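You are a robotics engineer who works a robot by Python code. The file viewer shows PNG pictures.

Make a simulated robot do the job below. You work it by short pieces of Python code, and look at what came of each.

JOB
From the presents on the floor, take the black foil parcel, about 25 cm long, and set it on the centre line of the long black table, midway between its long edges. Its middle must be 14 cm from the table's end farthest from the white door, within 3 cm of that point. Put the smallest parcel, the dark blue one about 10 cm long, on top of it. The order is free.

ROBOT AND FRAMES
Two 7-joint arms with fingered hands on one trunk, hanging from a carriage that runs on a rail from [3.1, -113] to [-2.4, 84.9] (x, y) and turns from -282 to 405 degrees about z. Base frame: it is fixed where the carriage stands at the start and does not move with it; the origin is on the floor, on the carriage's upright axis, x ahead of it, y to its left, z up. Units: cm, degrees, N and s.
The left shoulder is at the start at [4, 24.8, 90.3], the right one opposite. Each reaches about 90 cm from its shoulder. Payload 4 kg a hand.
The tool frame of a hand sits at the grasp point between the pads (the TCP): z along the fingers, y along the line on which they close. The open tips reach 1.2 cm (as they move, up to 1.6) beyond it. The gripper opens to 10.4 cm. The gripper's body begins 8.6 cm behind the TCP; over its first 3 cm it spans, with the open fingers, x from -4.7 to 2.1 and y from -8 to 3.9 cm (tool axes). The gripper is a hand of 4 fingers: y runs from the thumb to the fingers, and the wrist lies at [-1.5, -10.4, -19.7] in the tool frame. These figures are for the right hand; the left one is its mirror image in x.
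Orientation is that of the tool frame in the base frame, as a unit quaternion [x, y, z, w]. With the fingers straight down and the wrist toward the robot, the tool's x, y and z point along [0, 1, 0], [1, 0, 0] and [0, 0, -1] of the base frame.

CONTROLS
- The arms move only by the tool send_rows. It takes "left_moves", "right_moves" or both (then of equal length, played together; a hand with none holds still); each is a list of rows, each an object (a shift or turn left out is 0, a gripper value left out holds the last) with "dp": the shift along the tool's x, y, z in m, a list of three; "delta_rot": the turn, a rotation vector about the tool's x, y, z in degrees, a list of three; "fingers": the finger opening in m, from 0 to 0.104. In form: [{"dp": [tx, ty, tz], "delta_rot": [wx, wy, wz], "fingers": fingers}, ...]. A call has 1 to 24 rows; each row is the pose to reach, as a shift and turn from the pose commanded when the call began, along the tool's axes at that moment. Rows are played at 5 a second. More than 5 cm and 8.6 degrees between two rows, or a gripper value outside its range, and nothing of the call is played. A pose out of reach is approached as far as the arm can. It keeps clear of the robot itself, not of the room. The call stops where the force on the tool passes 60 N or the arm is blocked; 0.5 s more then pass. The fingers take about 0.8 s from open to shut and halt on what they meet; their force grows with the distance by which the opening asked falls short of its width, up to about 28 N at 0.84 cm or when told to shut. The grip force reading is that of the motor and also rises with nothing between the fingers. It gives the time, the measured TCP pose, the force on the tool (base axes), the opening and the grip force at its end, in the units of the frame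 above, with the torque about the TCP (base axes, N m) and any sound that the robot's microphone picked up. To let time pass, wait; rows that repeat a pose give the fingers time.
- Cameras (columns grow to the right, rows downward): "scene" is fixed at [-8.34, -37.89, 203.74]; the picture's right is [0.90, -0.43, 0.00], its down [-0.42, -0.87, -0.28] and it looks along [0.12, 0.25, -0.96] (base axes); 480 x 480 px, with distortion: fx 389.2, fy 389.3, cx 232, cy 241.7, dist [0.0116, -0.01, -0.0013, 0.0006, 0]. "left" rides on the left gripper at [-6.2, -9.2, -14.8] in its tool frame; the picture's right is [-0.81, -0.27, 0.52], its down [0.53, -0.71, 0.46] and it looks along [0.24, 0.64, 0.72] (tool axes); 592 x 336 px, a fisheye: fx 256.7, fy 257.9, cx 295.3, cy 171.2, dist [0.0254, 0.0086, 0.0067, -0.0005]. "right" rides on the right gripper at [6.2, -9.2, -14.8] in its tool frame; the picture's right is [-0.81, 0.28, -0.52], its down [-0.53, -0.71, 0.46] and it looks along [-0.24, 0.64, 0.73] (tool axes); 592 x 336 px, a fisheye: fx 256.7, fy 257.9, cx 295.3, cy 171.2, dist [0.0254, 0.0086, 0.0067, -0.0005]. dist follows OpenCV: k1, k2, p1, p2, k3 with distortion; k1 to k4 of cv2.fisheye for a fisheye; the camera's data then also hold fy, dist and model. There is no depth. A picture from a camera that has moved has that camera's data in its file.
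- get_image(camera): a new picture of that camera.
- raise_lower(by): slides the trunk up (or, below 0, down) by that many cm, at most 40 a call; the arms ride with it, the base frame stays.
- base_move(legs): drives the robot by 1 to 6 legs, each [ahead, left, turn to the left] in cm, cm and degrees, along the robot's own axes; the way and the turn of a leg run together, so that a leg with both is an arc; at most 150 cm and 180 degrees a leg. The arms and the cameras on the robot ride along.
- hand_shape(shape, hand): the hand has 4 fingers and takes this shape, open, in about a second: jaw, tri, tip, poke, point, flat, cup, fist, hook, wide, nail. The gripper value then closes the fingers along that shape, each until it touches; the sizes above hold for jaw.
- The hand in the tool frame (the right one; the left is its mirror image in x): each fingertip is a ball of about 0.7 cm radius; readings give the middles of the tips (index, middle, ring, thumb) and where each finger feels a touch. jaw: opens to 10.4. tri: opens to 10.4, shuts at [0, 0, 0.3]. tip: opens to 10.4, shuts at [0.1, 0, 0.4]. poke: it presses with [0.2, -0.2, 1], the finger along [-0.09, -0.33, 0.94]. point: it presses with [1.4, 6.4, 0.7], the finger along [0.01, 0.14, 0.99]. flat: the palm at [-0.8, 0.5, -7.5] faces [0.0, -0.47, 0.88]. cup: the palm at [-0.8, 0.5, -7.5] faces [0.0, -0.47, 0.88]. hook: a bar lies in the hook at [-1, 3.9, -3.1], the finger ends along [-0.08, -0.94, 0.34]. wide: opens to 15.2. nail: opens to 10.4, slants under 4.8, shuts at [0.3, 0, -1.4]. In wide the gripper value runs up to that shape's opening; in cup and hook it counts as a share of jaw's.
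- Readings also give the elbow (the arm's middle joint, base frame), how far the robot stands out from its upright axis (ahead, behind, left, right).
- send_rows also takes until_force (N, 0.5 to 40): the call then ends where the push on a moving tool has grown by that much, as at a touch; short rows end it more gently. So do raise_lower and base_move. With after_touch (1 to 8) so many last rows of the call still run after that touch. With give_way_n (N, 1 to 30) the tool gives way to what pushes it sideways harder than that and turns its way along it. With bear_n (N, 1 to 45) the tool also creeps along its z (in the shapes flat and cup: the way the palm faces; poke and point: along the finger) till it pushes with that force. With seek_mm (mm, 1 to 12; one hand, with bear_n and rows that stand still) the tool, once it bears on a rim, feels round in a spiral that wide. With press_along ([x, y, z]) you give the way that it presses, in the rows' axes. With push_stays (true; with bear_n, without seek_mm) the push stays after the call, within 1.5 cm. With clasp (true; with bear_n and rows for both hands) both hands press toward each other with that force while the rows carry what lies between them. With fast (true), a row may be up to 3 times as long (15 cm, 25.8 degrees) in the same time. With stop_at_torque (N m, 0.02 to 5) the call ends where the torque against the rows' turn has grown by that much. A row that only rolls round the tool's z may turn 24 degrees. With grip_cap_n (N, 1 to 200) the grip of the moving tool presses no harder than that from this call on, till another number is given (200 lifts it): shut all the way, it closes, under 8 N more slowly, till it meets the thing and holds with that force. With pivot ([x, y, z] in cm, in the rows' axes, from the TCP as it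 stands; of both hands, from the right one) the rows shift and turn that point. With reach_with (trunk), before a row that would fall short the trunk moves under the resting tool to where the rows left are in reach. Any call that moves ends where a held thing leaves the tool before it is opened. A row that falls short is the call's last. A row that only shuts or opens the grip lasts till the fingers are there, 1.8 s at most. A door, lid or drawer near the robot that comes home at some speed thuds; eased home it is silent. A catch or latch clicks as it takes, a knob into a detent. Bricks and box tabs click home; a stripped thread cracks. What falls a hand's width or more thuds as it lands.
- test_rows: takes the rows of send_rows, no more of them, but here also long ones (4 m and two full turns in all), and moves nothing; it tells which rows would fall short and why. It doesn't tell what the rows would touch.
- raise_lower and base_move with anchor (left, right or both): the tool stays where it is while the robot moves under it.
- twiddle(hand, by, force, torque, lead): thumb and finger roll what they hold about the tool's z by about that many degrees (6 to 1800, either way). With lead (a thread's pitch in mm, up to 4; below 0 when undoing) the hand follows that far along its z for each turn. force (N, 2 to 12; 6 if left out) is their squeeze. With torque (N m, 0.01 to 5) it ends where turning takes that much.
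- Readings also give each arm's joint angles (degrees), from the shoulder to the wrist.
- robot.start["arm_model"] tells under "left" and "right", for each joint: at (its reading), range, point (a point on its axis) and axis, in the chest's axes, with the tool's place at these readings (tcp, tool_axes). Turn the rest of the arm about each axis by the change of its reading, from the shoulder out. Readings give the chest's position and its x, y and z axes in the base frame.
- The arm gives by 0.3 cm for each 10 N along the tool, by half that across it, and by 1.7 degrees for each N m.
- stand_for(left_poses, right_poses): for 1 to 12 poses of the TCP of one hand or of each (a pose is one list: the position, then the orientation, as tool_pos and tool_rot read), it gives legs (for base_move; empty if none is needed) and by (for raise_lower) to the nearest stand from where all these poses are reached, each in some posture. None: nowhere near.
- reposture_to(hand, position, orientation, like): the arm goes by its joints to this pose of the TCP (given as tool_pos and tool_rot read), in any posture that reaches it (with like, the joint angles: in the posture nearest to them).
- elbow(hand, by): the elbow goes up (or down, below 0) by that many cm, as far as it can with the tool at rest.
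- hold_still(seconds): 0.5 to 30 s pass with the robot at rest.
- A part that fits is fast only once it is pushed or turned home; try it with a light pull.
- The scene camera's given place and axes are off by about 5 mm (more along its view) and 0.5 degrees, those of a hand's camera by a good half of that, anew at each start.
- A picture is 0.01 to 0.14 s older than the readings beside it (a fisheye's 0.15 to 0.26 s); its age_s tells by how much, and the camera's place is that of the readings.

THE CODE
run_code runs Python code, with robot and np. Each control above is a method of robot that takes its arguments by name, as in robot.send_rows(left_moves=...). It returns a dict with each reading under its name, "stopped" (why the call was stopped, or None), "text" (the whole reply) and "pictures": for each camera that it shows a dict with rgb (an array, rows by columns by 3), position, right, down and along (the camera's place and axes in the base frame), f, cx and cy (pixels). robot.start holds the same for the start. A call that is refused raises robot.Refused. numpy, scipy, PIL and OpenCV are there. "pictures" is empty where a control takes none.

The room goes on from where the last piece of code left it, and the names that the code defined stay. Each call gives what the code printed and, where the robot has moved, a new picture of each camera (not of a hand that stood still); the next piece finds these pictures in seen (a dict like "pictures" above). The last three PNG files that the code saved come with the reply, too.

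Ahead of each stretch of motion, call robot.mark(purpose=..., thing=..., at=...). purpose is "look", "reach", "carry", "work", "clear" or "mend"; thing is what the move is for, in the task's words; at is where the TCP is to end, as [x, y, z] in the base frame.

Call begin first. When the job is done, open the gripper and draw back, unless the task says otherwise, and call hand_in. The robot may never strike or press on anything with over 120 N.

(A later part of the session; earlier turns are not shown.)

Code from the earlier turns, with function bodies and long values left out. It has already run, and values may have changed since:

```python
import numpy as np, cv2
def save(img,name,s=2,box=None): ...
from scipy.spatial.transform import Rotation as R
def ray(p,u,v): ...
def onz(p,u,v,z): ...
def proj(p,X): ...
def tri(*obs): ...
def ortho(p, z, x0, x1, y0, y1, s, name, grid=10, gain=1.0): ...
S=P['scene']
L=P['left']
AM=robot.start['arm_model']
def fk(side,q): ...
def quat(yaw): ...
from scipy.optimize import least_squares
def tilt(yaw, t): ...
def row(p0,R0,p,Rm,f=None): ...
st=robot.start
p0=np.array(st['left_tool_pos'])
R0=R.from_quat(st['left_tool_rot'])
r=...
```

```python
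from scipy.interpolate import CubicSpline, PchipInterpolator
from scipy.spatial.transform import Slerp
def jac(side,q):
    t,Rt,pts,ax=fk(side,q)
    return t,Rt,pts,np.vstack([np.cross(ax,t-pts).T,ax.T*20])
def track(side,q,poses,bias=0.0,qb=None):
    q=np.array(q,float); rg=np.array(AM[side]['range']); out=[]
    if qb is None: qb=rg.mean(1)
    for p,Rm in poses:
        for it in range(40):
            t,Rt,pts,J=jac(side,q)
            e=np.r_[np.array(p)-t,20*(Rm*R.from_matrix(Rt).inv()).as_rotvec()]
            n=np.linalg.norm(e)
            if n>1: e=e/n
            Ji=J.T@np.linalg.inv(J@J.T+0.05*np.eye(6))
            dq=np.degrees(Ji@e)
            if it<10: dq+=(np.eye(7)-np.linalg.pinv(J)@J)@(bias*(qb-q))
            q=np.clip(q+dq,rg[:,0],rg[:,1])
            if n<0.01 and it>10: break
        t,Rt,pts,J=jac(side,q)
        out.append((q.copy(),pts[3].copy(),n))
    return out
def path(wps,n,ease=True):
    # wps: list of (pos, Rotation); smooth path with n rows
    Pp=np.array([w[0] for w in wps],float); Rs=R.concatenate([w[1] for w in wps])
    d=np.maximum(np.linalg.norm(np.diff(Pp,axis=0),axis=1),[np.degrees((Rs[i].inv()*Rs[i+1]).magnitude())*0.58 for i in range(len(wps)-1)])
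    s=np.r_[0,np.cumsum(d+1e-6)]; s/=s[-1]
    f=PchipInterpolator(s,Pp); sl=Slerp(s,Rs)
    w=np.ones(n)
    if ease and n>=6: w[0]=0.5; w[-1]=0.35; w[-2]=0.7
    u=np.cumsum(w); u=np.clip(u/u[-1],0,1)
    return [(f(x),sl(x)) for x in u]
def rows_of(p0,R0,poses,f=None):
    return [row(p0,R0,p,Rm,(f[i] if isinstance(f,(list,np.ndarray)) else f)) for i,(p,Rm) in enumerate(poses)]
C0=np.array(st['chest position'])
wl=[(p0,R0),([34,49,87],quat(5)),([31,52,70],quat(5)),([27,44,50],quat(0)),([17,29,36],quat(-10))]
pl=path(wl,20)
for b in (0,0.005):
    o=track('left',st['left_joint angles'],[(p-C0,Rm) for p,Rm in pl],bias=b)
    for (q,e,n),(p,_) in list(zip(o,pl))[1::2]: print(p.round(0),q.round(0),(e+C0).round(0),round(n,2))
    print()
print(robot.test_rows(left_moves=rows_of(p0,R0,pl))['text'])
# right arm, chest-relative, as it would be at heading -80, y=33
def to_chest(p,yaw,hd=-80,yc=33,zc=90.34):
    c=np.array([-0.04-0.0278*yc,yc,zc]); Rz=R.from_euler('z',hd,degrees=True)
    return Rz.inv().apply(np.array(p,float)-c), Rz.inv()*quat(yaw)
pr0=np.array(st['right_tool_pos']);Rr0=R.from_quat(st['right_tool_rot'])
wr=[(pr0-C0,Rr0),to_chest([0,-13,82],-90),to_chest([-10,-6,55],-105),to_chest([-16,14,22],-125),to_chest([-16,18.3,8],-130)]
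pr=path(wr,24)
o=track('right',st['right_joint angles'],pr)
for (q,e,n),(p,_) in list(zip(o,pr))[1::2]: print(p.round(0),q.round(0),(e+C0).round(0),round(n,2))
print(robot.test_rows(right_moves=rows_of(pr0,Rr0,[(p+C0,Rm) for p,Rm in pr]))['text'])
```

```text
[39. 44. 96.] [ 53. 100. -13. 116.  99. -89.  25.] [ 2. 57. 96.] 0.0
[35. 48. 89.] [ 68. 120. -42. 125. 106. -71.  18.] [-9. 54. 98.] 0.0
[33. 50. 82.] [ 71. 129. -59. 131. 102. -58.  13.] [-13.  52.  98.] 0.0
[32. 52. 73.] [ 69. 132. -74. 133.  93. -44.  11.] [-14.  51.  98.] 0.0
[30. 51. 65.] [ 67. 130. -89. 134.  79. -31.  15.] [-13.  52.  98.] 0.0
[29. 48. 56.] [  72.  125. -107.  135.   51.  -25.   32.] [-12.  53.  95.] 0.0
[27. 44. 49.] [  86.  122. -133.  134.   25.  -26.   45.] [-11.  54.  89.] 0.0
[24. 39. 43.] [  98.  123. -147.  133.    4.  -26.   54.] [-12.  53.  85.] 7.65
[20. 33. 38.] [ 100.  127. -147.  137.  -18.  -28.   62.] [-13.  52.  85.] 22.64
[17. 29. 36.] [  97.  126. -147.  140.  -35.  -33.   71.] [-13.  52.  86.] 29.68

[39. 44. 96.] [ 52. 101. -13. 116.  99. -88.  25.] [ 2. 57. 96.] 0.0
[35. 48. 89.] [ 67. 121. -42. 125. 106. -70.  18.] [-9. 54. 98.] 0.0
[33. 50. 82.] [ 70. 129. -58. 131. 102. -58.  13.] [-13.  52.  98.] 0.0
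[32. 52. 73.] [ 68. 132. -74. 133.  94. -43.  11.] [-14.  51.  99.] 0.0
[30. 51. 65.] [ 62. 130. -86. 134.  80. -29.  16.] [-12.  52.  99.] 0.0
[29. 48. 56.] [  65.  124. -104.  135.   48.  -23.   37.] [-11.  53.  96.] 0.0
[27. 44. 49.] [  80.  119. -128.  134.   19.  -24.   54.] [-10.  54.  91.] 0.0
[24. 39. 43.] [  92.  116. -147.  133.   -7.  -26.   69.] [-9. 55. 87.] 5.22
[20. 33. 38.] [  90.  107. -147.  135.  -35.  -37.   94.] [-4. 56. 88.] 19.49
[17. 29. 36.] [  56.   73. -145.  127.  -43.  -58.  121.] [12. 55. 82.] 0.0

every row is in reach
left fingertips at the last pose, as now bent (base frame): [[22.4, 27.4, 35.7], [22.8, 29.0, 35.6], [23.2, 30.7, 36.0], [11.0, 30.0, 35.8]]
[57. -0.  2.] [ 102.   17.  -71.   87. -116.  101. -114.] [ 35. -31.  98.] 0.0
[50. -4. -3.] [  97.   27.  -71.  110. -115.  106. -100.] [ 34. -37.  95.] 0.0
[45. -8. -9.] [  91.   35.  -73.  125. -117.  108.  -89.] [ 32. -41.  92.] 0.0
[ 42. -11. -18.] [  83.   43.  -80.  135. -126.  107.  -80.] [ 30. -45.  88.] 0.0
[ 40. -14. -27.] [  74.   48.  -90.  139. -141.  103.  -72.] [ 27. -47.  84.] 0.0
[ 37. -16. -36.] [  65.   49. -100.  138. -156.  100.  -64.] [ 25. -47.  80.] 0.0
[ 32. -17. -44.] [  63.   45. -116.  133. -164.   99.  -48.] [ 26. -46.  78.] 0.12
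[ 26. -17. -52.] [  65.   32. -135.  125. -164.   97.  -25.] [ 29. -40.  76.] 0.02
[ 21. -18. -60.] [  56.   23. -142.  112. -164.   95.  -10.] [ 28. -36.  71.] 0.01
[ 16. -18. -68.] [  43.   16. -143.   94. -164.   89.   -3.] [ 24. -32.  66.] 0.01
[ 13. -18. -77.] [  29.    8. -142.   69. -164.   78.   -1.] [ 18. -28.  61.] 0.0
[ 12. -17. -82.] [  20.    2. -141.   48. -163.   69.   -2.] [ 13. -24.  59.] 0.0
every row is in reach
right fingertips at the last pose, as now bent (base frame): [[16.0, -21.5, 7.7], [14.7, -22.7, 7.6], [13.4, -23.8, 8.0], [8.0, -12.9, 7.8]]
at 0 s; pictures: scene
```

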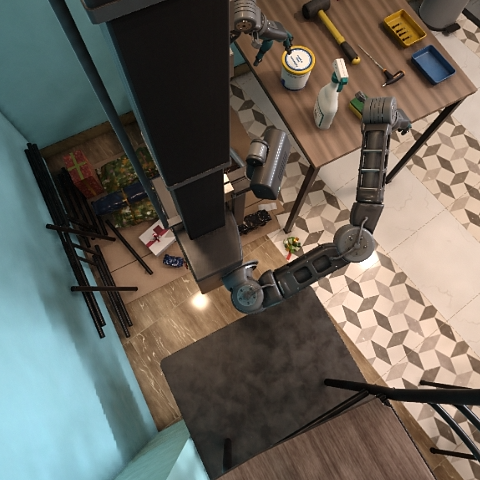

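```python
from scipy.optimize import minimize
def body(side,q):
    t,Rt,pts,ax=fk(side,q); m=-1 if side=='left' else 1
    sp=[]
    for a in np.linspace(0.3,1,5): sp.append((*(pts[1]+(pts[3]-pts[1])*a),6))
    for a in np.linspace(0.15,1,6): sp.append((*(pts[3]+(pts[5]-pts[3])*a),5))
    for l,r_ in [((-1.5,-7,-15),5),((-1.2,-2,-10),5),((6.2,-9.2,-14.8),3.5),((-1,3,-6),3.5),((-1,6,-2.5),2.5),((-1,6,0),2),((0,-6,0),1.5),((0,-6,-5),2.5)]:
        sp.append((*(t+Rt@np.array([l[0]*m,l[1],l[2]])),r_))
    return np.array(sp),t,Rt,pts
BOX={'wood':([45,6,72],[110,115,78.5]),'can':([50.5,36,78],[63.5,50,90]),'bottle':([51,15,78],[64,29,108]),'leg':([44.5,6,0],[50,12,75]),
     'black':([-31,-250,68],[26,-28.5,78]),'chair':([-25,-110,75],[28,-56,165]),'frames':([-80,0,0],[-38,100,80]),'wall':([-100,-200,0],[-55,200,250]),'wall2':([-100,108,0],[200,150,250])}
def clear(sp,hd=0,yc=0,zc=90.34):
    X=R.from_euler('z',hd,degrees=True).apply(sp[:,:3])+np.array([-0.04-0.0278*yc,yc,zc])
    best=(1e9,None)
    for k,(lo,hi) in BOX.items():
        lo=np.array(lo);hi=np.array(hi); d=np.maximum(lo-X,X-hi)
        sd=np.linalg.norm(np.maximum(d,0),axis=1)+np.minimum(d.max(1),0)-sp[:,3]
        if sd.min()<best[0]: best=(float(sd.min()),k,int(sd.argmin()))
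    return best
def segdist(p,a,b):
    u=np.clip((p-a)@(b-a)/((b-a)@(b-a)),0,1); return np.linalg.norm(p-a-u*(b-a))
def jpath(side,q0,q1,n=14,**kw):
    q0=np.array(q0,float);q1=np.array(q1,float); a=fk(side,q0)[0];b=fk(side,q1)[0]; cl=[];dv=[];T=[]
    for s in np.linspace(0,1,n):
        sp,t,Rt,pts=body(side,q0+(q1-q0)*s); cl.append(clear(sp,**kw)); dv.append(segdist(t,a,b)); T.append((t,pts[3],Rt[:,2]))
    return cl,dv,T
qL=np.array(st['left_joint angles'])
def cost(q):
    cl,dv,T=jpath('left',qL,q,12); sp,t,Rt,pts=body('left',q)
    c=np.array([x[0] for x in cl[1:]])
    rad=np.max(np.hypot(sp[:,0],sp[:,1])+sp[:,3])
    ang=np.degrees((R.from_matrix(Rt).inv()*quat(-10)).magnitude())
    return np.sum(np.maximum(5-c,0)**2)*5+max(max(dv)-17,0)**2*3+max(rad-50,0)**2+0.01*np.sum((t-np.array([15,28,-55]))**2)+0.003*ang**2
rg=np.array(AM['left']['range'])
import time;t0=time.time()
for q0 in ([-55,20,0,110,0,-25,0],[-55,20,60,110,40,-25,0]):
    res=minimize(cost,q0,method='L-BFGS-B',bounds=[(a+5,b-5) for a,b in rg],options={'maxiter':25,'eps':0.05})
    print(res.fun,res.x.round(0),time.time()-t0)
    cl,dv,T=jpath('left',qL,res.x,12)
    for c,d,(t,e,z) in zip(cl,dv,T): print(np.round(c[0],1),c[1],round(d,1),(t+C0).round(0),(e+C0).round(0),z.round(2))
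```

```text
38.26447670635442 [  1. 142. 112. 139. 159. -92.  97.] 3.5193464756011963
7.8 can 0.0 [ 44.  41. 100.] [18. 54. 90.] [-0.  0. -1.]
11.3 can 4.5 [ 40.  42. 102.] [14. 56. 90.] [ 0.08 -0.12 -0.99]
16.1 can 8.6 [ 35.  42. 105.] [10. 57. 91.] [ 0.16 -0.19 -0.97]
18.3 bottle 12.1 [ 31.  41. 108.] [ 6. 57. 92.] [ 0.23 -0.23 -0.95]
20.0 bottle 14.6 [ 27.  38. 110.] [ 3. 57. 95.] [ 0.29 -0.23 -0.93]
21.8 bottle 15.9 [ 23.  34. 112.] [ 0. 56. 98.] [ 0.32 -0.21 -0.92]
23.8 bottle 15.9 [ 20.  28. 112.] [ -2.  55. 101.] [ 0.33 -0.17 -0.93]
26.2 bottle 14.7 [ 17.  22. 110.] [ -3.  53. 105.] [ 0.31 -0.12 -0.94]
28.6 bottle 12.4 [ 15.  17. 107.] [ -3.  51. 109.] [ 0.26 -0.06 -0.96]
31.6 bottle 9.1 [ 11.  13. 103.] [ -2.  48. 112.] [ 0.19  0.01 -0.98]
35.1 wood 4.9 [ 8. 10. 98.] [ -0.  46. 115.] [ 0.11  0.09 -0.99]
36.1 wood 0.0 [ 4. 10. 93.] [  2.  43. 118.] [ 0.02  0.19 -0.98]
45.39159150621528 [ -61.    5.  142.  139.  159. -110.  -78.] 8.452666282653809
7.8 can 0.0 [ 44.  41. 100.] [18. 54. 90.] [-0.  0. -1.]
5.3 bottle 3.7 [42. 37. 98.] [20. 53. 86.] [ 0.   -0.05 -1.  ]
4.3 bottle 5.7 [40. 36. 96.] [20. 52. 82.] [ 0.03 -0.14 -0.99]
6.9 bottle 6.6 [38. 36. 94.] [19. 50. 77.] [ 0.07 -0.25 -0.97]
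10.4 can 7.3 [35. 37. 91.] [16. 49. 72.] [ 0.14 -0.36 -0.92]
14.2 can 8.5 [31. 39. 88.] [12. 47. 68.] [ 0.24 -0.45 -0.86]
17.0 wood 10.1 [26. 41. 85.] [ 6. 45. 65.] [ 0.35 -0.48 -0.8 ]
21.5 wood 11.1 [20. 43. 84.] [-1. 42. 63.] [ 0.46 -0.44 -0.77]
24.1 frames 10.6 [14. 44. 83.] [-8. 40. 64.] [ 0.56 -0.33 -0.76]
17.2 frames 8.4 [ 8. 43. 84.] [-15.  36.  66.] [ 0.6  -0.15 -0.79]
11.2 frames 4.6 [ 4. 41. 87.] [-21.  33.  71.] [ 0.57  0.06 -0.82]
6.6 frames 0.0 [ 1. 39. 90.] [-25.  29.  77.] [ 0.49  0.27 -0.83]
at 0 s; pictures: none, as the robot has not moved
```

```python
def cost(q):
    cl,dv,T=jpath('left',qL,q,12); sp,t,Rt,pts=body('left',q)
    c=np.array([x[0] for x in cl[1:]])
    rad=np.max(np.hypot(sp[:,0],sp[:,1])+sp[:,3])
    ang=np.degrees((R.from_matrix(Rt).inv()*quat(-10)).magnitude())
    return np.sum(np.maximum(4-c,0)**2)*3+max(max(dv)-18,0)**2*1+max(rad-50,0)**2+0.1*np.sum((t-np.array([12,28,-55]))**2)+0.01*ang**2
for q0 in ([-55,20,0,110,0,-25,0],[-55,20,-60,110,40,-25,0],[20,20,-140,110,-20,-80,0]):
    res=minimize(cost,q0,method='L-BFGS-B',bounds=[(a+5,b-5) for a,b in rg],options={'maxiter':40,'eps':0.05})
    print(res.fun,res.x.round(0))
    cl,dv,T=jpath('left',qL,res.x,8)
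    for c,d,(t,e,z) in zip(cl,dv,T): print(np.round(c[0],1),c[1],round(d,1),(t+C0).round(0),(e+C0).round(0),z.round(2))
for wl in ([(p0,R0),([41,48,88],quat(0)),([33,54,80],quat(0)),([31,52,66],quat(0)),([27,44,50],quat(0)),([17,29,36],quat(-10))],
           [(p0,R0),([39,56,86],quat(25)),([29,62,72],quat(35)),([24,48,50],quat(15)),([17,29,36],quat(-10))],
           [(p0,R0),([38,60,86],quat(30)),([28,66,70],quat(40)),([22,50,46],quat(15)),([15,29,33],quat(-10))]):
    pl=path(wl,20)
    o=track('left',st['left_joint angles'],[(p-C0,Rm) for p,Rm in pl])
    for (q,e,n),(p,_) in list(zip(o,pl))[1::2]: print(p.round(0),q.round(0),(e+C0).round(0),round(n,2),np.round(clear(body('left',q)[0])[0],1))
    print(robot.test_rows(left_moves=rows_of(p0,R0,pl))['text'][:150])
```

```text
999.7702719335741 [-59.   4.  14. 132.   5. -13.  -0.]
7.8 can 0.0 [ 44.  41. 100.] [18. 54. 90.] [-0.  0. -1.]
-0.6 can 11.7 [52. 35. 90.] [21. 52. 83.] [ 0.07 -0.04 -1.  ]
-2.1 bottle 20.0 [56. 29. 80.] [20. 49. 75.] [ 0.14 -0.13 -0.98]
-5.4 wood 24.2 [56. 26. 70.] [15. 45. 68.] [ 0.22 -0.23 -0.95]
-3.0 wood 24.2 [54. 25. 61.] [ 7. 41. 62.] [ 0.31 -0.27 -0.91]
6.0 wood 20.0 [48. 27. 53.] [-4. 37. 61.] [ 0.39 -0.21 -0.9 ]
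15.3 wood 11.6 [39. 31. 47.] [-14.  33.  64.] [ 0.42 -0.05 -0.9 ]
9.7 frames 0.0 [28. 36. 45.] [-22.  28.  71.] [ 0.39  0.19 -0.9 ]
192.88812776578555 [-24. 142.  21. 139. 125. -70.  54.]
7.8 can 0.0 [ 44.  41. 100.] [18. 54. 90.] [-0.  0. -1.]
3.3 can 4.0 [42. 43. 95.] [12. 56. 89.] [-0.08 -0.04 -1.  ]
3.2 can 5.9 [39. 43. 91.] [ 7. 57. 92.] [-0.16 -0.05 -0.99]
4.5 can 6.1 [37. 42. 88.] [ 4. 57. 96.] [-0.27 -0.03 -0.96]
4.2 wood 5.1 [35. 39. 85.] [  3.  55. 102.] [-0.39  0.02 -0.92]
3.4 wood 3.7 [33. 35. 81.] [  6.  53. 107.] [-0.53  0.07 -0.84]
6.0 wood 2.3 [29. 30. 76.] [ 11.  49. 111.] [-0.68  0.13 -0.72]
9.7 wood 0.0 [23. 26. 71.] [ 17.  44. 113.] [-0.81  0.19 -0.55]
862.2971118262526 [  35.   31. -135.  139.   41. -110.   39.]
7.8 can 0.0 [ 44.  41. 100.] [18. 54. 90.] [-0.  0. -1.]
-1.7 can 12.5 [47. 35. 86.] [21. 53. 87.] [-0.26  0.18 -0.95]
-5.4 wood 21.2 [44. 30. 73.] [23. 51. 84.] [-0.44  0.37 -0.82]
-0.9 wood 25.2 [37. 26. 61.] [24. 48. 80.] [-0.51  0.56 -0.65]
7.1 leg 24.3 [27. 23. 53.] [24. 46. 76.] [-0.49  0.72 -0.49]
16.3 wood 19.1 [14. 22. 48.] [23. 44. 72.] [-0.38  0.85 -0.37]
18.3 wood 10.5 [ 2. 24. 47.] [21. 42. 68.] [-0.23  0.92 -0.31]
21.3 wood 0.0 [-9. 27. 50.] [19. 40. 65.] [-0.08  0.94 -0.32]
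[43. 44. 94.] [ 53.  87. -12. 113.  89. -94.  24.] [ 8. 57. 91.] 0.0 2.1
[40. 49. 87.] [ 56. 113. -38. 118. 103. -66.  14.] [-4. 55. 99.] 0.0 1.5
[34. 54. 82.] [ 65. 128. -58. 123. 109. -55.  -0.] [-11.  52.  99.] 0.0 3.9
[32. 53. 74.] [ 65. 131. -71. 128. 104. -43.  -2.] [-13.  51.  99.] 0.0 4.5
[31. 52. 65.] [ 60. 129. -84. 132.  89. -28.   6.] [-12.  52. 100.] 0.0 6.8
[29. 48. 57.] [  65.  124. -102.  134.   55.  -22.   30.] [-10.  53.  96.] 0.0 12.2
[27. 44. 50.] [  84.  121. -130.  135.   25.  -25.   48.] [-11.  54.  90.] 0.0 18.5
[24. 39. 44.] [  97.  121. -147.  133.    1.  -26.   58.] [-11.  53.  86.] 6.63 20.0
[20. 33. 38.] [  99.  123. -147.  137.  -22.  -29.   69.] [-12.  53.  85.] 22.45 14.4
[17. 29. 36.] [  94.  117. -147.  140.  -41.  -38.   84.] [-9. 54. 87.] 29.14 12.2
every row is in reach
left fingertips at the last pose, as now bent (base frame): [[22.4, 27.4, 35.7], [22.8, 29.0, 35.6], [23.2, 30.7, 36.0], [11.0, 
[43. 47. 95.] [  58.   86.  -15.  110.   84. -100.   28.] [ 8. 57. 91.] 0.0 3.6
[40. 54. 89.] [ 58. 112. -36. 115.  92. -74.  32.] [-4. 56. 98.] 0.0 6.2
[36. 59. 82.] [ 61. 123. -54. 120.  89. -60.  35.] [ -9.  53. 100.] 0.0 3.2
[30. 62. 74.] [ 63. 133. -71. 125.  82. -46.  38.] [-13.  50. 100.] 0.0 8.0
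[27. 60. 66.] [ 63. 134. -86. 129.  70. -34.  41.] [-14.  50. 100.] 0.0 10.9
[26. 55. 58.] [  70.  131. -106.  133.   44.  -29.   52.] [-14.  51.  96.] 0.0 15.3
[24. 48. 50.] [  83.  129. -130.  135.   19.  -29.   60.] [-15.  52.  90.] 0.0 19.7
[22. 41. 44.] [  94.  127. -147.  134.   -2.  -27.   63.] [-14.  52.  86.] 4.97 18.6
[19. 33. 38.] [  98.  127. -147.  136.  -22.  -29.   69.] [-14.  52.  85.] 21.58 16.2
[17. 29. 36.] [  95.  121. -147.  140.  -39.  -35.   80.] [-11.  54.  86.] 29.27 12.6
every row is in reach
left fingertips at the last pose, as now bent (base frame): [[22.4, 27.4, 35.7], [22.8, 29.0, 35.6], [23.2, 30.7, 36.0], [11.0, 
[43. 49. 96.] [  59.   87.  -15.  108.   84. -100.   27.] [ 8. 57. 92.] 0.0 4.4
[40. 57. 90.] [ 59. 112. -37. 111.  91. -75.  30.] [-4. 56. 98.] 0.0 9.2
[36. 62. 82.] [ 61. 123. -55. 115.  88. -61.  35.] [-9. 53. 99.] 0.0 4.0
[30. 66. 73.] [ 63. 131. -74. 120.  81. -46.  38.] [-13.  51. 100.] 0.0 8.7
[26. 65. 64.] [ 63. 133. -90. 122.  69. -32.  41.] [-14.  51.  99.] 0.0 12.7
[24. 59. 55.] [  72.  130. -111.  127.   44.  -25.   50.] [-14.  51.  95.] 0.0 17.9
[22. 51. 47.] [  89.  131. -136.  128.   20.  -24.   55.] [-16.  51.  89.] 0.0 17.9
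[20. 43. 41.] [  99.  135. -147.  128.    2.  -22.   52.] [-17.  49.  84.] 9.32 15.5
[17. 34. 35.] [ 102.  141. -147.  132.  -12.  -21.   48.] [-19.  46.  83.] 24.06 12.9
[15. 29. 33.] [ 101.  146. -147.  136.  -22.  -22.   44.] [-21.  44.  83.] 31.25 11.2
every row is in reach
left fingertips at the last pose, as now bent (base frame): [[20.4, 27.4, 32.7], [20.8, 29.0, 32.6], [21.2, 30.7, 33.0], [9.0, 3
at 0 s; pictures: scene
```

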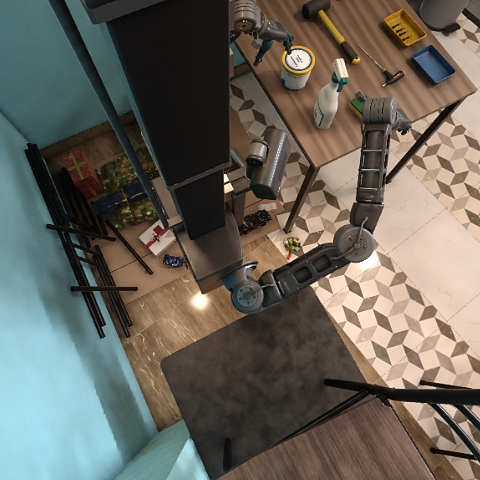

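```python
def ik(side,p,Rm,seed,w=0.02):
    rg=np.array(AM[side]['range']); seed=np.clip(np.array(seed,float),rg[:,0]+1,rg[:,1]-1)
    def f(q):
        t,Rt,pts,ax=fk(side,q)
        return np.r_[t-p,20*(Rm.inv()*R.from_matrix(Rt)).as_rotvec(),w*0.1*(q-seed)]
    r=least_squares(f,seed,bounds=(rg[:,0],rg[:,1]),max_nfev=60)
    return r.x,np.linalg.norm(r.fun[:6])
qR=np.array(st['right_joint angles'])
def show(side,q0,q1,n=10,**kw):
    cl,dv,T=jpath(side,q0,q1,n,**kw)
    Rz=R.from_euler('z',kw['hd'],degrees=True);c=np.array([-0.04-0.0278*kw['yc'],kw['yc'],kw['zc']])
    for c_,d,(t,e,z) in zip(cl,dv,T): print('  ',np.round(c_[0],1),c_[1],round(d,1),(Rz.apply(t)+c).round(0),(Rz.apply(e)+c).round(0),Rz.apply(z).round(2))
for hd,yc,h in ((-85,34,25),(-85,34,30)):
  kw=dict(hd=hd,yc=yc,zc=90.34+h)
  print('=====',kw)
  for side,q0,tp,yaw,seeds in (('left',qL,[29.7,21.4],-90,[[-25,5,0,65,0,-5,0],[-25,5,-30,65,30,-10,0]]),
                               ('right',qR,[-16,18.3],-130,[[-25,0,0,60,30,-10,0],[-20,5,-40,60,-140,20,-140],[20,2,-141,48,-163,69,-2],[0,15,-90,55,-116,40,-100]])):
    for dz in (10,20):
      p,Rm=to_chest(tp+[3+dz],yaw,hd,yc,87.84)
      for sd in seeds:
        q,e=ik(side,p,Rm,sd); cl,dv,T=jpath(side,q0,q,16,**kw)
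        print(side,dz,q.round(0),round(e,2),'clear',min(cl)[:2],'dev',round(max(dv),1))
```

```text
===== {'hd': -85, 'yc': 34, 'zc': 115.34}
left 10 [-41.  15.  -6.  81.   6.  -1.   6.] 0.0 clear (-7.003614498121614, 'bottle') dev 31.3
left 10 [-41.  15.  -6.  81.  20.  -1.  -9.] 0.0 clear (-6.98542353140062, 'bottle') dev 30.7
left 20 [-55.  16.  -0. 106.   8. -13.   4.] 0.0 clear (-7.0641473162828206, 'bottle') dev 27.5
left 20 [-55.  14.   2. 106.  17. -13.  -7.] 0.0 clear (-6.914378073706388, 'bottle') dev 27.4
right 10 [-39. -23.   4.  76.  82.  28. -69.] 0.01 clear (2.423005573831647, 'black') dev 25.2
right 10 [ -41.  -21.   13.   73. -164.  -11. -172.] 6.81 clear (-5.43186664093129, 'black') dev 29.0
right 10 [  34.    9. -143.   76. -164.   82.   -3.] 0.0 clear (-3.9794503464161366, 'black') dev 21.8
right 10 [  34.    9. -143.   76. -164.   82.   -4.] 0.0 clear (-4.024039941963849, 'black') dev 21.8
right 20 [-55. -23.  -6. 102. 102.  33. -91.] 0.01 clear (9.453631417300734, 'black') dev 28.7
right 20 [ -58.  -23.    7.  101. -164.    1. -172.] 7.7 clear (2.6752775019013093, 'black') dev 28.4
right 20 [  45.   15. -143.  102. -162.   96.   -2.] 0.0 clear (-1.40784726038893, 'black') dev 19.8
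right 20 [  43.   17. -141.  102. -164.   96.   -3.] 0.0 clear (-1.6014077040751522, 'black') dev 20.0
===== {'hd': -85, 'yc': 34, 'zc': 120.34}
left 10 [-41.  15.  -6.  81.   6.  -1.   6.] 0.0 clear (-5.648461309879057, 'bottle') dev 31.3
left 10 [-41.  15.  -6.  81.  20.  -1.  -9.] 0.0 clear (-5.658823111260613, 'bottle') dev 30.7
left 20 [-55.  16.  -0. 106.   8. -13.   4.] 0.0 clear (-5.9201113583754505, 'bottle') dev 27.5
left 20 [-55.  14.   2. 106.  17. -13.  -7.] 0.0 clear (-5.699049634070526, 'bottle') dev 27.4
right 10 [-39. -23.   4.  76.  82.  28. -69.] 0.01 clear (3.7967391335748673, 'black') dev 25.2
right 10 [ -41.  -21.   13.   73. -164.  -11. -172.] 6.81 clear (-2.272175371369002, 'black') dev 29.0
right 10 [  34.    9. -143.   76. -164.   82.   -3.] 0.0 clear (-2.164750025736055, 'black') dev 21.8
right 10 [  34.    9. -143.   76. -164.   82.   -4.] 0.0 clear (-2.1499013128740216, 'black') dev 21.8
right 20 [-55. -23.  -6. 102. 102.  33. -91.] 0.01 clear (9.685229556880513, 'black') dev 28.7
right 20 [ -58.  -23.    7.  101. -164.    1. -172.] 7.7 clear (4.900207005249804, 'black') dev 28.4
right 20 [  45.   15. -143.  102. -162.   96.   -2.] 0.0 clear (2.077998297079036, 'black') dev 19.8
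right 20 [  43.   17. -141.  102. -164.   96.   -3.] 0.0 clear (1.8107850652883646, 'black') dev 20.0
at 0 s; pictures: none, as the robot has not moved
```

```python
kw0=dict(hd=0,yc=0,zc=90.34)
pH,RH=to_chest([29.7,21.4,30],-90,-80,33,90.34)
print(pH,RH.as_quat())
qH,e=ik('left',pH,RH,[-55,10,0,110,0,-15,0]); print(qH.round(0),e, (fk('left',qH)[2][3]+C0).round(0))
def cost(q):
    c1,d1,T1=jpath('left',qL,q,9); c2,d2,T2=jpath('left',q,qH,8)
    c=np.array([x[0] for x in c1[1:]+c2[1:]])
    Lq=np.linalg.norm(q-qL)+np.linalg.norm(qH-q)
    T=np.array([x[0] for x in T1+T2]); Lp=np.linalg.norm(np.diff(T,axis=0),axis=1).sum()
    return np.sum(np.maximum(7-c,0)**2)*3+max(max(d1)-12,0)**2+max(max(d2)-12,0)**2+0.15*Lq+0.5*Lp
rg=np.array(AM['left']['range'])
sols=[]
for q0 in ([-20,70,30,125,60,-60,20],[-45,60,50,125,30,-60,0]):
    res=minimize(cost,q0,method='L-BFGS-B',bounds=[(a+6,b-6) for a,b in rg],options={'maxiter':50,'eps':0.05})
    print(res.fun,res.x.round(0)); sols.append(res.x)
    show('left',qL,res.x,8,**kw0); show('left',res.x,qH,7,**kw0)
```

```text
[ 16.74737158  28.17732635 -60.34      ] [0.76604444 0.64278761 0.         0.        ]
[-59.  21.  -1. 116.  10. -19.   3.] 0.00040054691945889866 [-20.  36.  72.]
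126.73449471857313 [ -2.  23.  81. 122.  35. -86.  29.]
   7.8 can 0.0 [ 44.  41. 100.] [18. 54. 90.] [-0.  0. -1.]
   9.0 can 2.7 [ 46.  40. 100.] [20. 53. 87.] [ 0.15 -0.1  -0.98]
   9.3 can 4.3 [ 48.  41. 100.] [21. 51. 82.] [ 0.29 -0.23 -0.93]
   8.1 can 6.4 [49. 45. 98.] [20. 50. 77.] [ 0.42 -0.33 -0.85]
   5.8 can 8.7 [48. 51. 95.] [18. 48. 72.] [ 0.54 -0.36 -0.76]
   8.8 wood 9.5 [44. 58. 90.] [15. 46. 68.] [ 0.64 -0.31 -0.7 ]
   5.9 wood 7.1 [37. 67. 83.] [10. 43. 64.] [ 0.7  -0.16 -0.7 ]
   17.7 wood 0.0 [25. 73. 77.] [ 3. 41. 62.] [ 0.66  0.05 -0.75]
   17.7 wood 0.0 [25. 73. 77.] [ 3. 41. 62.] [ 0.66  0.05 -0.75]
   10.4 wood 7.2 [31. 71. 71.] [-1. 40. 62.] [ 0.49  0.09 -0.87]
   6.6 wood 13.0 [35. 67. 63.] [-5. 40. 63.] [ 0.34  0.13 -0.93]
   11.1 wood 16.2 [36. 60. 53.] [-9. 39. 64.] [ 0.21  0.15 -0.97]
   19.1 frames 15.5 [34. 51. 43.] [-13.  38.  66.] [ 0.12  0.15 -0.98]
   15.2 frames 10.1 [27. 40. 35.] [-17.  37.  68.] [ 0.05  0.1  -0.99]
   11.6 frames 0.0 [17. 28. 30.] [-20.  36.  72.] [ 0.  0. -1.]
118.95730912831439 [  21.    8.   97.  117.   37. -109.    5.]
   7.8 can 0.0 [ 44.  41. 100.] [18. 54. 90.] [-0.  0. -1.]
   9.2 bottle 3.1 [ 45.  40. 103.] [21. 52. 87.] [ 0.18 -0.09 -0.98]
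   11.4 bottle 4.4 [ 45.  42. 104.] [23. 50. 83.] [ 0.33 -0.23 -0.91]
   12.7 can 6.0 [ 45.  46. 102.] [24. 48. 79.] [ 0.45 -0.36 -0.81]
   8.9 can 9.0 [44. 52. 98.] [24. 45. 74.] [ 0.55 -0.45 -0.7 ]
   9.6 wood 10.2 [41. 58. 89.] [22. 41. 69.] [ 0.63 -0.48 -0.61]
   5.2 wood 7.8 [34. 63. 77.] [19. 37. 64.] [ 0.69 -0.45 -0.57]
   19.3 wood 0.0 [24. 64. 64.] [15. 33. 61.] [ 0.7  -0.39 -0.59]
   19.3 wood 0.0 [24. 64. 64.] [15. 33. 61.] [ 0.7  -0.39 -0.59]
   16.0 wood 4.6 [27. 68. 63.] [ 9. 34. 59.] [ 0.51 -0.23 -0.83]
   12.2 wood 9.0 [31. 67. 60.] [ 2. 35. 59.] [ 0.31 -0.05 -0.95]
   11.8 wood 13.6 [35. 63. 53.] [-4. 35. 60.] [ 0.16  0.1  -0.98]
   17.4 wood 15.3 [34. 55. 45.] [-10.  36.  63.] [ 0.08  0.17 -0.98]
   16.4 frames 11.3 [29. 43. 35.] [-16.  36.  67.] [ 0.05  0.14 -0.99]
   11.6 frames 0.0 [17. 28. 30.] [-20.  36.  72.] [ 0.  0. -1.]
at 0 s; pictures: none, as the robot has not moved
```

```python
def cost(q):
    c1,d1,T1=jpath('left',qL,q,9); c2,d2,T2=jpath('left',q,qH,9)
    c=np.array([x[0] for x in c1[1:]+c2[1:]])
    Lq=np.linalg.norm(q-qL)+np.linalg.norm(qH-q)
    T=np.array([x[0] for x in T1+T2]); Lp=np.linalg.norm(np.diff(T,axis=0),axis=1).sum()
    return np.sum(np.maximum(6-c,0)**2)*3+max(max(d1)-15,0)**2+max(max(d2)-16,0)**2+0.1*Lq+1.0*Lp
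for q0 in ([-10,75,-10,137,60,-100,20],[-40,75,0,135,60,-60,20],[-45,85,10,135,90,-60,0]):
    res=minimize(cost,q0,method='L-BFGS-B',bounds=[(a+5,b-5) for a,b in rg],options={'maxiter':50,'eps':0.05})
    print(res.fun,res.x.round(0)); sols.append(res.x)
    show('left',qL,res.x,7,**kw0); show('left',res.x,qH,6,**kw0)
```

```text
138.44119466311076 [ -10.  136.   17.  139.  120. -110.    8.]
   7.8 can 0.0 [ 44.  41. 100.] [18. 54. 90.] [-0.  0. -1.]
   4.4 can 4.4 [39. 44. 94.] [12. 56. 90.] [-0.16  0.07 -0.98]
   7.1 can 6.3 [35. 46. 91.] [ 6. 57. 92.] [-0.33  0.18 -0.93]
   10.3 wood 6.2 [30. 45. 89.] [ 3. 57. 97.] [-0.5   0.32 -0.81]
   11.7 wood 4.7 [26. 44. 88.] [  3.  55. 103.] [-0.63  0.47 -0.61]
   13.0 bottle 2.5 [23. 41. 87.] [  5.  51. 109.] [-0.7   0.62 -0.36]
   13.3 bottle 0.0 [20. 39. 85.] [ 11.  47. 113.] [-0.67  0.74 -0.06]
   13.3 bottle 0.0 [20. 39. 85.] [ 11.  47. 113.] [-0.67  0.74 -0.06]
   6.9 wood 8.4 [27. 39. 71.] [ 11.  55. 102.] [-0.59  0.61 -0.53]
   5.6 wood 13.5 [31. 38. 58.] [ 7. 57. 89.] [-0.46  0.34 -0.82]
   12.2 wood 14.1 [31. 36. 45.] [-2. 55. 79.] [-0.29  0.11 -0.95]
   20.4 frames 9.4 [25. 34. 36.] [-12.  47.  73.] [-0.13  0.01 -0.99]
   11.6 frames 0.0 [17. 28. 30.] [-20.  36.  72.] [ 0.  0. -1.]
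138.5955055567865 [  -7.  133.   17.  139.  126. -110.    3.]
   7.8 can 0.0 [ 44.  41. 100.] [18. 54. 90.] [-0.  0. -1.]
   4.5 can 4.3 [39. 44. 95.] [12. 56. 90.] [-0.16  0.07 -0.98]
   7.2 can 6.1 [34. 45. 91.] [ 7. 57. 92.] [-0.33  0.18 -0.93]
   10.5 wood 6.0 [30. 44. 89.] [ 3. 57. 97.] [-0.49  0.32 -0.81]
   12.3 wood 4.5 [26. 43. 88.] [  3.  55. 103.] [-0.62  0.46 -0.63]
   13.5 bottle 2.4 [22. 40. 87.] [  5.  52. 108.] [-0.69  0.61 -0.39]
   13.6 bottle 0.0 [19. 38. 86.] [ 10.  48. 113.] [-0.67  0.73 -0.1 ]
   13.6 bottle 0.0 [19. 38. 86.] [ 10.  48. 113.] [-0.67  0.73 -0.1 ]
   7.6 wood 8.4 [26. 38. 71.] [ 10.  55. 101.] [-0.6   0.58 -0.56]
   5.6 wood 13.7 [31. 37. 58.] [ 6. 57. 88.] [-0.46  0.3  -0.83]
   12.0 wood 14.4 [31. 35. 46.] [-2. 55. 78.] [-0.29  0.08 -0.95]
   20.4 frames 9.6 [26. 33. 36.] [-12.  47.  72.] [-0.12 -0.01 -0.99]
   11.6 frames 0.0 [17. 28. 30.] [-20.  36.  72.] [ 0.  0. -1.]
138.46011272650068 [ -10.  133.   19.  139.  121. -110.  -12.]
   7.8 can 0.0 [ 44.  41. 100.] [18. 54. 90.] [-0.  0. -1.]
   4.4 can 4.3 [39. 44. 95.] [12. 56. 90.] [-0.16  0.1  -0.98]
   7.0 can 6.1 [35. 46. 91.] [ 7. 57. 92.] [-0.31  0.24 -0.92]
   10.2 wood 6.0 [30. 46. 89.] [ 3. 57. 97.] [-0.45  0.41 -0.79]
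   11.8 wood 4.6 [27. 44. 88.] [  3.  55. 103.] [-0.55  0.58 -0.6 ]
   13.2 bottle 2.5 [24. 42. 87.] [  5.  52. 108.] [-0.57  0.74 -0.35]
   13.4 bottle 0.0 [21. 39. 86.] [ 11.  48. 112.] [-0.49  0.86 -0.1 ]
   13.4 bottle 0.0 [21. 39. 86.] [ 11.  48. 112.] [-0.49  0.86 -0.1 ]
   7.1 wood 8.4 [28. 39. 71.] [ 11.  55. 101.] [-0.46  0.7  -0.55]
   5.5 wood 13.6 [32. 38. 58.] [ 6. 57. 88.] [-0.37  0.41 -0.83]
   12.2 wood 14.2 [31. 37. 46.] [-2. 55. 78.] [-0.25  0.17 -0.96]
   20.3 frames 9.5 [26. 34. 36.] [-12.  47.  72.] [-0.11  0.04 -0.99]
   11.6 frames 0.0 [17. 28. 30.] [-20.  36.  72.] [ 0.  0. -1.]
at 0 s; pictures: none, as the robot has not moved
```

```python
def swivel_sols(side,p,Rm,seeds):
    out=[]
    for sd in seeds:
        q,e=ik(side,p,Rm,sd)
        if e<0.1: out.append(q)
    return out
for tp,yaw,tl,sd in (([34,54,86],15,0,[-10,55,30,125,60,-90,30]),([33,58,82],25,0,[-20,55,40,125,50,-90,30]),([31,58,78],25,0,[-30,50,40,125,50,-80,30]),([31,56,80],20,0,[-40,60,40,125,60,-80,30])):
    q,e=ik('left',np.array(tp)-C0,tilt(yaw,tl),sd); cl,dv,T=jpath('left',qL,q,16,**kw0)
    print('via',tp,q.round(0),round(e,2),min(cl),round(max(dv),1),(T[-1][1]+C0).round(0))
    pl=path([(np.array(tp),tilt(yaw,tl)),([29,tp[1]-3,64],quat(yaw*0.6)),([24,42,46],quat(0)),(pH+C0,RH)],16)
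    o=track('left',q,[(p-C0,Rm) for p,Rm in pl])
    for (q_,e,n),(p,_) in list(zip(o,pl))[3::4]: print('    ',p.round(0),q_.round(0),(e+C0).round(0),round(n,2),np.round(clear(body('left',q_)[0])[0],1))
    c2,d2,T2=jpath('left',q,qH,16,**kw0); print('    joints on:',min(c2),round(max(d2),1))
```

```text
via [34, 54, 86] [  -5.   60.   57.  124.   67. -113.   16.] 0.0 (1.4800173918470598, 'can', 16) 3.1 [ 4. 54. 76.]
     [31. 52. 70.] [ -20.   31.   59.  135.   56. -102.   -1.] [-3. 44. 65.] 0.0 6.2
     [26. 47. 54.] [-35.   6.  49. 137.  46. -78. -23.] [-13.  30.  63.] 0.0 16.2
     [21. 37. 39.] [-47. -10.  32. 128.  42. -54. -45.] [-18.  21.  66.] 0.0 14.1
     [17. 28. 30.] [-53. -14.  19. 116.  45. -37. -62.] [-20.  18.  69.] 0.0 12.5
    joints on: (-2.585708968720631, 'wood', 15) 16.9
via [33, 58, 82] [ -16.   55.   64.  124.   60. -108.   17.] 0.0 (-0.7049836750324443, 'can', 16) 5.0 [ 1. 53. 74.]
     [30. 56. 67.] [-27.  30.  61. 132.  53. -92.  -1.] [-7. 43. 66.] 0.0 7.6
     [26. 48. 52.] [-40.   8.  47. 135.  47. -72. -20.] [-15.  32.  64.] 0.0 17.3
     [21. 37. 39.] [-50.  -6.  28. 129.  41. -50. -40.] [-19.  23.  68.] 0.0 12.8
     [17. 28. 30.] [-55.  -9.  16. 116.  43. -33. -55.] [-21.  21.  69.] 0.0 11.4
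    joints on: (0.3907660516182476, 'wood', 15) 15.3
via [31, 58, 78] [ -28.   49.   69.  128.   61. -101.   16.] 0.0 (-2.060085484522027, 'can', 16) 7.2 [-4. 51. 73.]
     [29. 55. 64.] [-36.  29.  60. 132.  55. -84.  -1.] [-11.  43.  67.] 0.0 9.2
     [26. 46. 51.] [-46.  11.  43. 135.  47. -65. -17.] [-17.  33.  67.] 0.0 14.9
     [21. 36. 39.] [-54.   0.  24. 128.  40. -45. -34.] [-21.  26.  69.] 0.0 11.4
     [17. 28. 30.] [-56.  -2.  12. 116.  40. -29. -46.] [-21.  24.  70.] 0.0 10.6
    joints on: (4.094974715252995, 'wood', 15) 13.7
via [31, 56, 80] [ -33.   53.   74.  129.   69. -100.   17.] 0.0 (-1.237906825904851, 'can', 16) 6.7 [-5. 52. 75.]
     [29. 53. 66.] [-40.  33.  61. 135.  59. -82.   3.] [-12.  45.  70.] 0.0 8.3
     [26. 46. 51.] [-49.  15.  43. 136.  48. -62. -13.] [-18.  35.  69.] 0.0 14.1
     [21. 36. 39.] [-56.   5.  23. 128.  40. -42. -29.] [-21.  29.  70.] 0.0 10.9
     [17. 28. 30.] [-57.   2.  10. 116.  37. -26. -39.] [-22.  26.  70.] 0.0 10.4
    joints on: (3.577313379610117, 'wood', 15) 14.5
at 0 s; pictures: none, as the robot has not moved
```

```python
def cost(q):
    c1,d1,T1=jpath('left',qL,q,10)
    c=np.array([x[0] for x in c1[1:]]); t,e,z=T1[-1]
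    sp=body('left',q)[0]
    return np.sum(np.maximum(7.5-c,0)**2)*3+0.05*np.linalg.norm(q-qL)+0.05*np.sum((t+C0-np.array([31,54,88]))**2)+2*max(e[2]+C0[2]-77,0)**2+30*(1+z[2])+max((sp[:,0]+sp[:,3]).max()-41,0)**2
res=minimize(cost,[-5,60,57,124,67,-108,16],method='L-BFGS-B',bounds=[(a+5,b-5) for a,b in rg],options={'maxiter':80,'eps':0.05})
qV=res.x;print(res.fun,qV.round(0)); show('left',qL,qV,8,**kw0)
tV,RV,_,_=fk('left',qV); RV=R.from_matrix(RV); print(RV.as_matrix().round(2), np.degrees((quat(0).inv()*RV).as_rotvec()).round(0))
pl=path([(tV+C0,RV),([28,54,68],quat(15)),([24,43,47],quat(0)),(pH+C0,RH)],16)
o=track('left',qV,[(p-C0,Rm) for p,Rm in pl])
for (q_,e,n),(p,_) in list(zip(o,pl))[1::2]: print('    ',p.round(0),q_.round(0),(e+C0).round(0),round(n,2),np.round(clear(body('left',q_)[0])[0],1))
```

```text
9.234735349921998 [   7.   49.   69.  127.   76. -110.   -2.]
   7.8 can 0.0 [ 44.  41. 100.] [18. 54. 90.] [-0.  0. -1.]
   7.9 can 0.6 [43. 40. 99.] [18. 54. 88.] [ 0.06 -0.02 -1.  ]
   7.8 can 0.9 [43. 41. 99.] [18. 54. 85.] [ 0.13 -0.06 -0.99]
   7.5 can 0.9 [42. 42. 98.] [18. 53. 82.] [ 0.19 -0.09 -0.98]
   7.4 can 0.8 [40. 44. 97.] [16. 53. 79.] [ 0.26 -0.11 -0.96]
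   7.7 can 0.9 [38. 47. 95.] [14. 52. 76.] [ 0.32 -0.11 -0.94]
   9.2 can 0.7 [35. 51. 93.] [11. 52. 73.] [ 0.36 -0.07 -0.93]
   13.0 can 0.0 [31. 54. 92.] [ 7. 51. 71.] [ 0.39 -0.   -0.92]
[[-0.    0.92  0.39]
 [ 1.    0.   -0.  ]
 [-0.01  0.39 -0.92]] [-23.  -0.  -0.]
     [30. 54. 84.] [  -0.   39.   70.  132.   68. -111.   -5.] [ 5. 48. 67.] 0.0 9.5
     [29. 54. 74.] [ -10.   28.   67.  136.   57. -108.   -8.] [ 0. 43. 63.] 0.0 8.1
     [28. 54. 65.] [ -18.   18.   62.  136.   48. -100.  -14.] [-4. 37. 61.] 0.0 10.1
     [26. 50. 56.] [-26.   3.  56. 136.  45. -87. -26.] [-9. 29. 61.] 0.0 15.3
     [24. 44. 48.] [-34.  -9.  46. 134.  42. -74. -39.] [-12.  22.  62.] 0.0 19.5
     [22. 38. 40.] [-40. -17.  38. 129.  41. -62. -52.] [-15.  17.  65.] 0.0 17.4
     [19. 32. 33.] [-46. -23.  31. 121.  44. -50. -65.] [-16.  14.  67.] 0.0 15.9
     [17. 28. 30.] [-49. -23.  26. 116.  46. -43. -71.] [-17.  13.  68.] 0.01 14.8
at 0 s; pictures: none, as the robot has not moved
```

```python
last=dict(robot.start)
def upd(r,quiet=False):
    for k,v in r.items():
        if k!='pictures': last[k]=v
    if not quiet: print(r['text'])
    return r
def pose(side): return np.array(last[side+'_tool_pos'],float),R.from_quat(last[side+'_tool_rot'])
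robot.mark(purpose='reach',thing='black foil parcel',at=[17,28,35])
Rv=tilt(0,-21); qv,e=ik('left',np.array([31,54,92])-C0,Rv,[4,53,66,127,76,-110,-2]); print(qv.round(0),e)
cl,dv,T=jpath('left',qL,qv,16,**kw0); print(min(cl),max(dv))
assert e<0.1 and min(cl)[0]>5.5
r=upd(robot.reposture_to(hand='left',position=[31,54,92],orientation=list(Rv.as_quat()),like=list(qv)))
assert r['stopped'] is None and np.abs(np.array(r['left_joint angles'])-qv).max()<25
p,Rm=pose('left')
pl=path([(p,Rm),([28,53,68],tilt(5,-8)),([24,43,49],quat(0)),([17,28.2,35],quat(-10))],17)
rw=rows_of(p,Rm,pl); t=robot.test_rows(left_moves=rw); print(t['text'])
assert 'every row' in t['text']
r=upd(robot.send_rows(left_moves=rw))
```

```text
[   5.   51.   69.  126.   77. -111.   -1.] 4.1666400403269545e-05
(7.156525502544975, 'can', 16) 0.9898722570199179
t: 4.5
left_tool_pos: [30.97, 53.95, 92.12]
left_tool_rot: [0.696, 0.695, 0.129, 0.129]
left_contact_force: [0.4, 0.2, 0.4]
left_moment: [0.03, 0.01, 0.03]
left_width: 10.36
left_grasp_force: 0.1
left_shape: jaw
left_fingertips: [[-0.54, 5.83, 0.29], [1.11, 5.88, 0.42], [2.79, 6.0, 0.0], [-0.03, -5.9, 0.15]]
left_joint angles: [-35.3, 55.5, 92.0, 125.9, 91.3, -88.5, 1.4]
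left_elbow: [-5.14, 53.35, 77.3]
right_tool_pos: [63.56, 2.78, 95.8]
right_tool_rot: [0.708, 0.706, 0.0, 0.0]
right_contact_force: [0.9, -0.8, 0.0]
right_moment: [-0.01, -0.01, -0.03]
right_width: 10.31
right_grasp_force: 0.1
right_shape: jaw
right_fingertips: [[0.6, 5.8, 0.33], [-1.13, 5.93, 0.43], [-2.77, 5.91, 0.11], [-0.01, -5.88, 0.19]]
right_joint angles: [106.3, 5.2, -71.2, 62.0, -116.1, 94.2, -127.6]
right_elbow: [34.91, -25.05, 100.3]
trunk travel left (down, up): [-2.5, 73.8]
robot x, y, heading: [0.24, 0.37, 0.1]
stands out: [71.2, 12.6, 61.2, 32.8]
chest position: [0.01, -0.02, 90.35]
chest axes: [[1.0, 0.0, -0.0002], [0.0, 1.0, 0.0], [0.0002, 0.0, 1.0]]
Traceback (most recent call last):
  File "code14", line 14, in <module>
    assert r['stopped'] is None and np.abs(np.array(r['left_joint angles'])-qv).max()<25
           ^^^^^^^^^^^^^^^^^^^^^^^^^^^^^^^^^^^^^^^^^^^^^^^^^^^^^^^^^^^^^^^^^^^^^^^^^^^^^
AssertionError
at 5 s; pictures: scene, left
```

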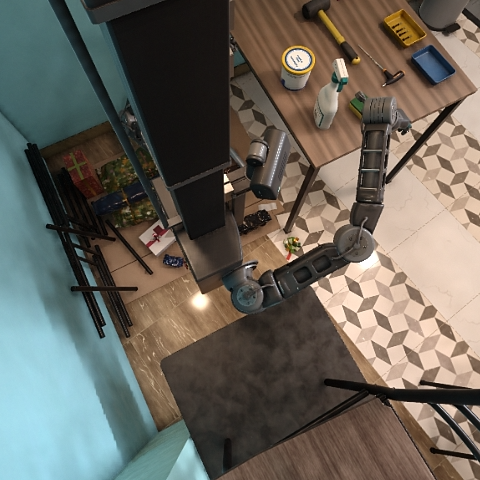

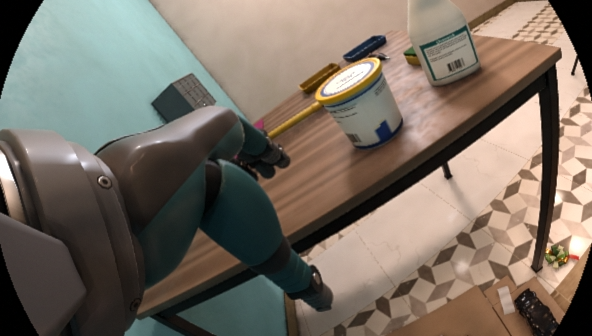

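```python
L1=seen['left']; S1=seen['scene']
p,Rm=pose('left')
pl=path([(p,Rm),([28,53,68],tilt(5,-8)),([24,43,49],quat(0)),([17,28.2,35],quat(-10))],17)
o=track('left',last['left_joint angles'],[(p_-C0,R_) for p_,R_ in pl])
for (q_,e,n),(p_,_) in list(zip(o,pl))[1::3]: print('    ',p_.round(0),q_.round(0),(e+C0).round(0),round(n,2),np.round(clear(body('left',q_)[0])[0],1))
rw=rows_of(p,Rm,pl); t=robot.test_rows(left_moves=rw); print(t['text'])
assert 'every row' in t['text']
r=upd(robot.send_rows(left_moves=rw))
```

```text
[30. 54. 85.] [-38.  46.  87. 131.  87. -85.  -2.] [-8. 50. 74.] 0.0 10.4
     [29. 53. 72.] [-43.  32.  74. 136.  76. -78.  -8.] [-13.  44.  71.] 0.0 8.4
     [27. 51. 60.] [-48.  21.  58. 137.  64. -68. -15.] [-17.  39.  70.] 0.0 12.8
     [24. 43. 49.] [-52.  11.  39. 137.  48. -58. -20.] [-20.  33.  69.] 0.0 12.5
     [20. 35. 40.] [-58.   2.  23. 131.  40. -44. -32.] [-22.  27.  71.] 0.0 10.1
     [17. 28. 35.] [-61.  -2.  12. 126.  36. -33. -39.] [-23.  24.  72.] 0.0 9.1
every row is in reach
left fingertips at the last pose, as now bent (base frame): [[22.7, 26.6, 34.6], [23.1, 28.3, 34.5], [23.4, 29.9, 34.9], [11.2, 29.2, 34.7]]
t: 8.5
left_tool_pos: [16.84, 28.19, 34.79]
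left_tool_rot: [0.767, 0.642, 0.0, -0.002]
left_contact_force: [0.9, -0.4, -0.7]
left_moment: [0.03, -0.02, 0.0]
left_width: 10.36
left_grasp_force: 0.0
left_shape: jaw
left_fingertips: [[-0.54, 5.83, 0.29], [1.11, 5.88, 0.42], [2.79, 6.0, 0.0], [-0.03, -5.9, 0.15]]
left_joint angles: [-62.7, 7.4, 8.1, 125.3, 27.9, -28.2, -24.5]
left_elbow: [-23.34, 29.66, 73.02]
right_tool_pos: [63.59, 2.79, 95.78]
right_tool_rot: [0.708, 0.706, 0.0, 0.0]
right_contact_force: [-0.4, 0.2, 0.4]
right_moment: [-0.04, 0.02, 0.01]
right_width: 10.31
right_grasp_force: 0.0
right_shape: jaw
right_fingertips: [[0.6, 5.8, 0.33], [-1.13, 5.93, 0.43], [-2.77, 5.91, 0.11], [-0.01, -5.88, 0.19]]
right_joint angles: [106.0, 5.3, -71.3, 62.3, -116.1, 94.2, -127.4]
right_elbow: [35.08, -24.89, 100.29]
left joints allow a turn about the tool's z of: [280.0, -10.0]
trunk travel left (down, up): [-2.5, 73.8]
robot x, y, heading: [0.24, 0.37, 0.1]
stands out: [71.2, 30.0, 36.5, 32.9]
chest position: [-0.1, 0.06, 90.49]
chest axes: [[1.0, 0.0, 0.0], [0.0, 1.0, 0.0001], [0.0, -0.0001, 1.0]]
at 9 s; pictures: scene, left
```

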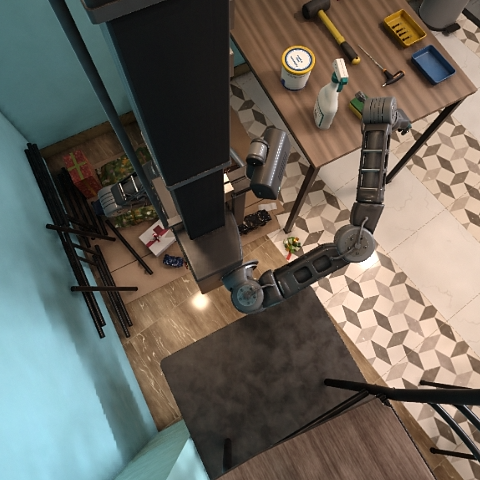

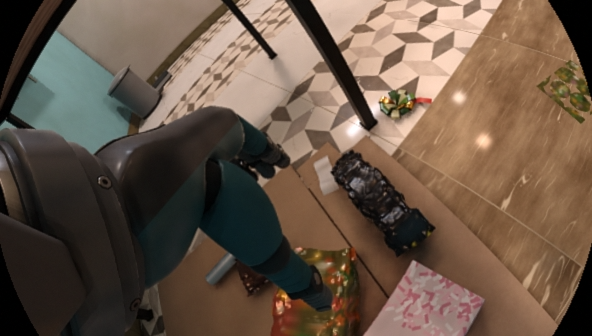

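```python
L2=seen['left']; S2=seen['scene']
print({k:v for k,v in L2.items() if k!='rgb'})
def gam(img,g): return (255*(np.asarray(img)/255.)**(1/g)).astype(np.uint8)
save(gam(L2['rgb'],1.5),'a.png',7,(300,130,470,290))
ortho(L2,5,0,55,0,45,20,'b.png',grid=5,gain=1.5)
ortho(L,5,0,55,0,45,20,'c.png',grid=5,gain=1.5)
```

```text
{'position': array([ 6.72, 23.79, 49.49]), 'right': array([-0.4133, -0.7485, -0.5187]), 'down': array([-0.6113,  0.6502, -0.4512]), 'along': array([ 0.6749,  0.1306, -0.7263]), 'f': 256.7, 'cx': 295.3, 'cy': 171.2, 'fy': 257.9, 'dist': array([ 0.0254,  0.0086,  0.0067, -0.0005]), 'model': 'fisheye', 'age_s': 0.241}
at 9 s; pictures: a.png, b.png, c.png
```

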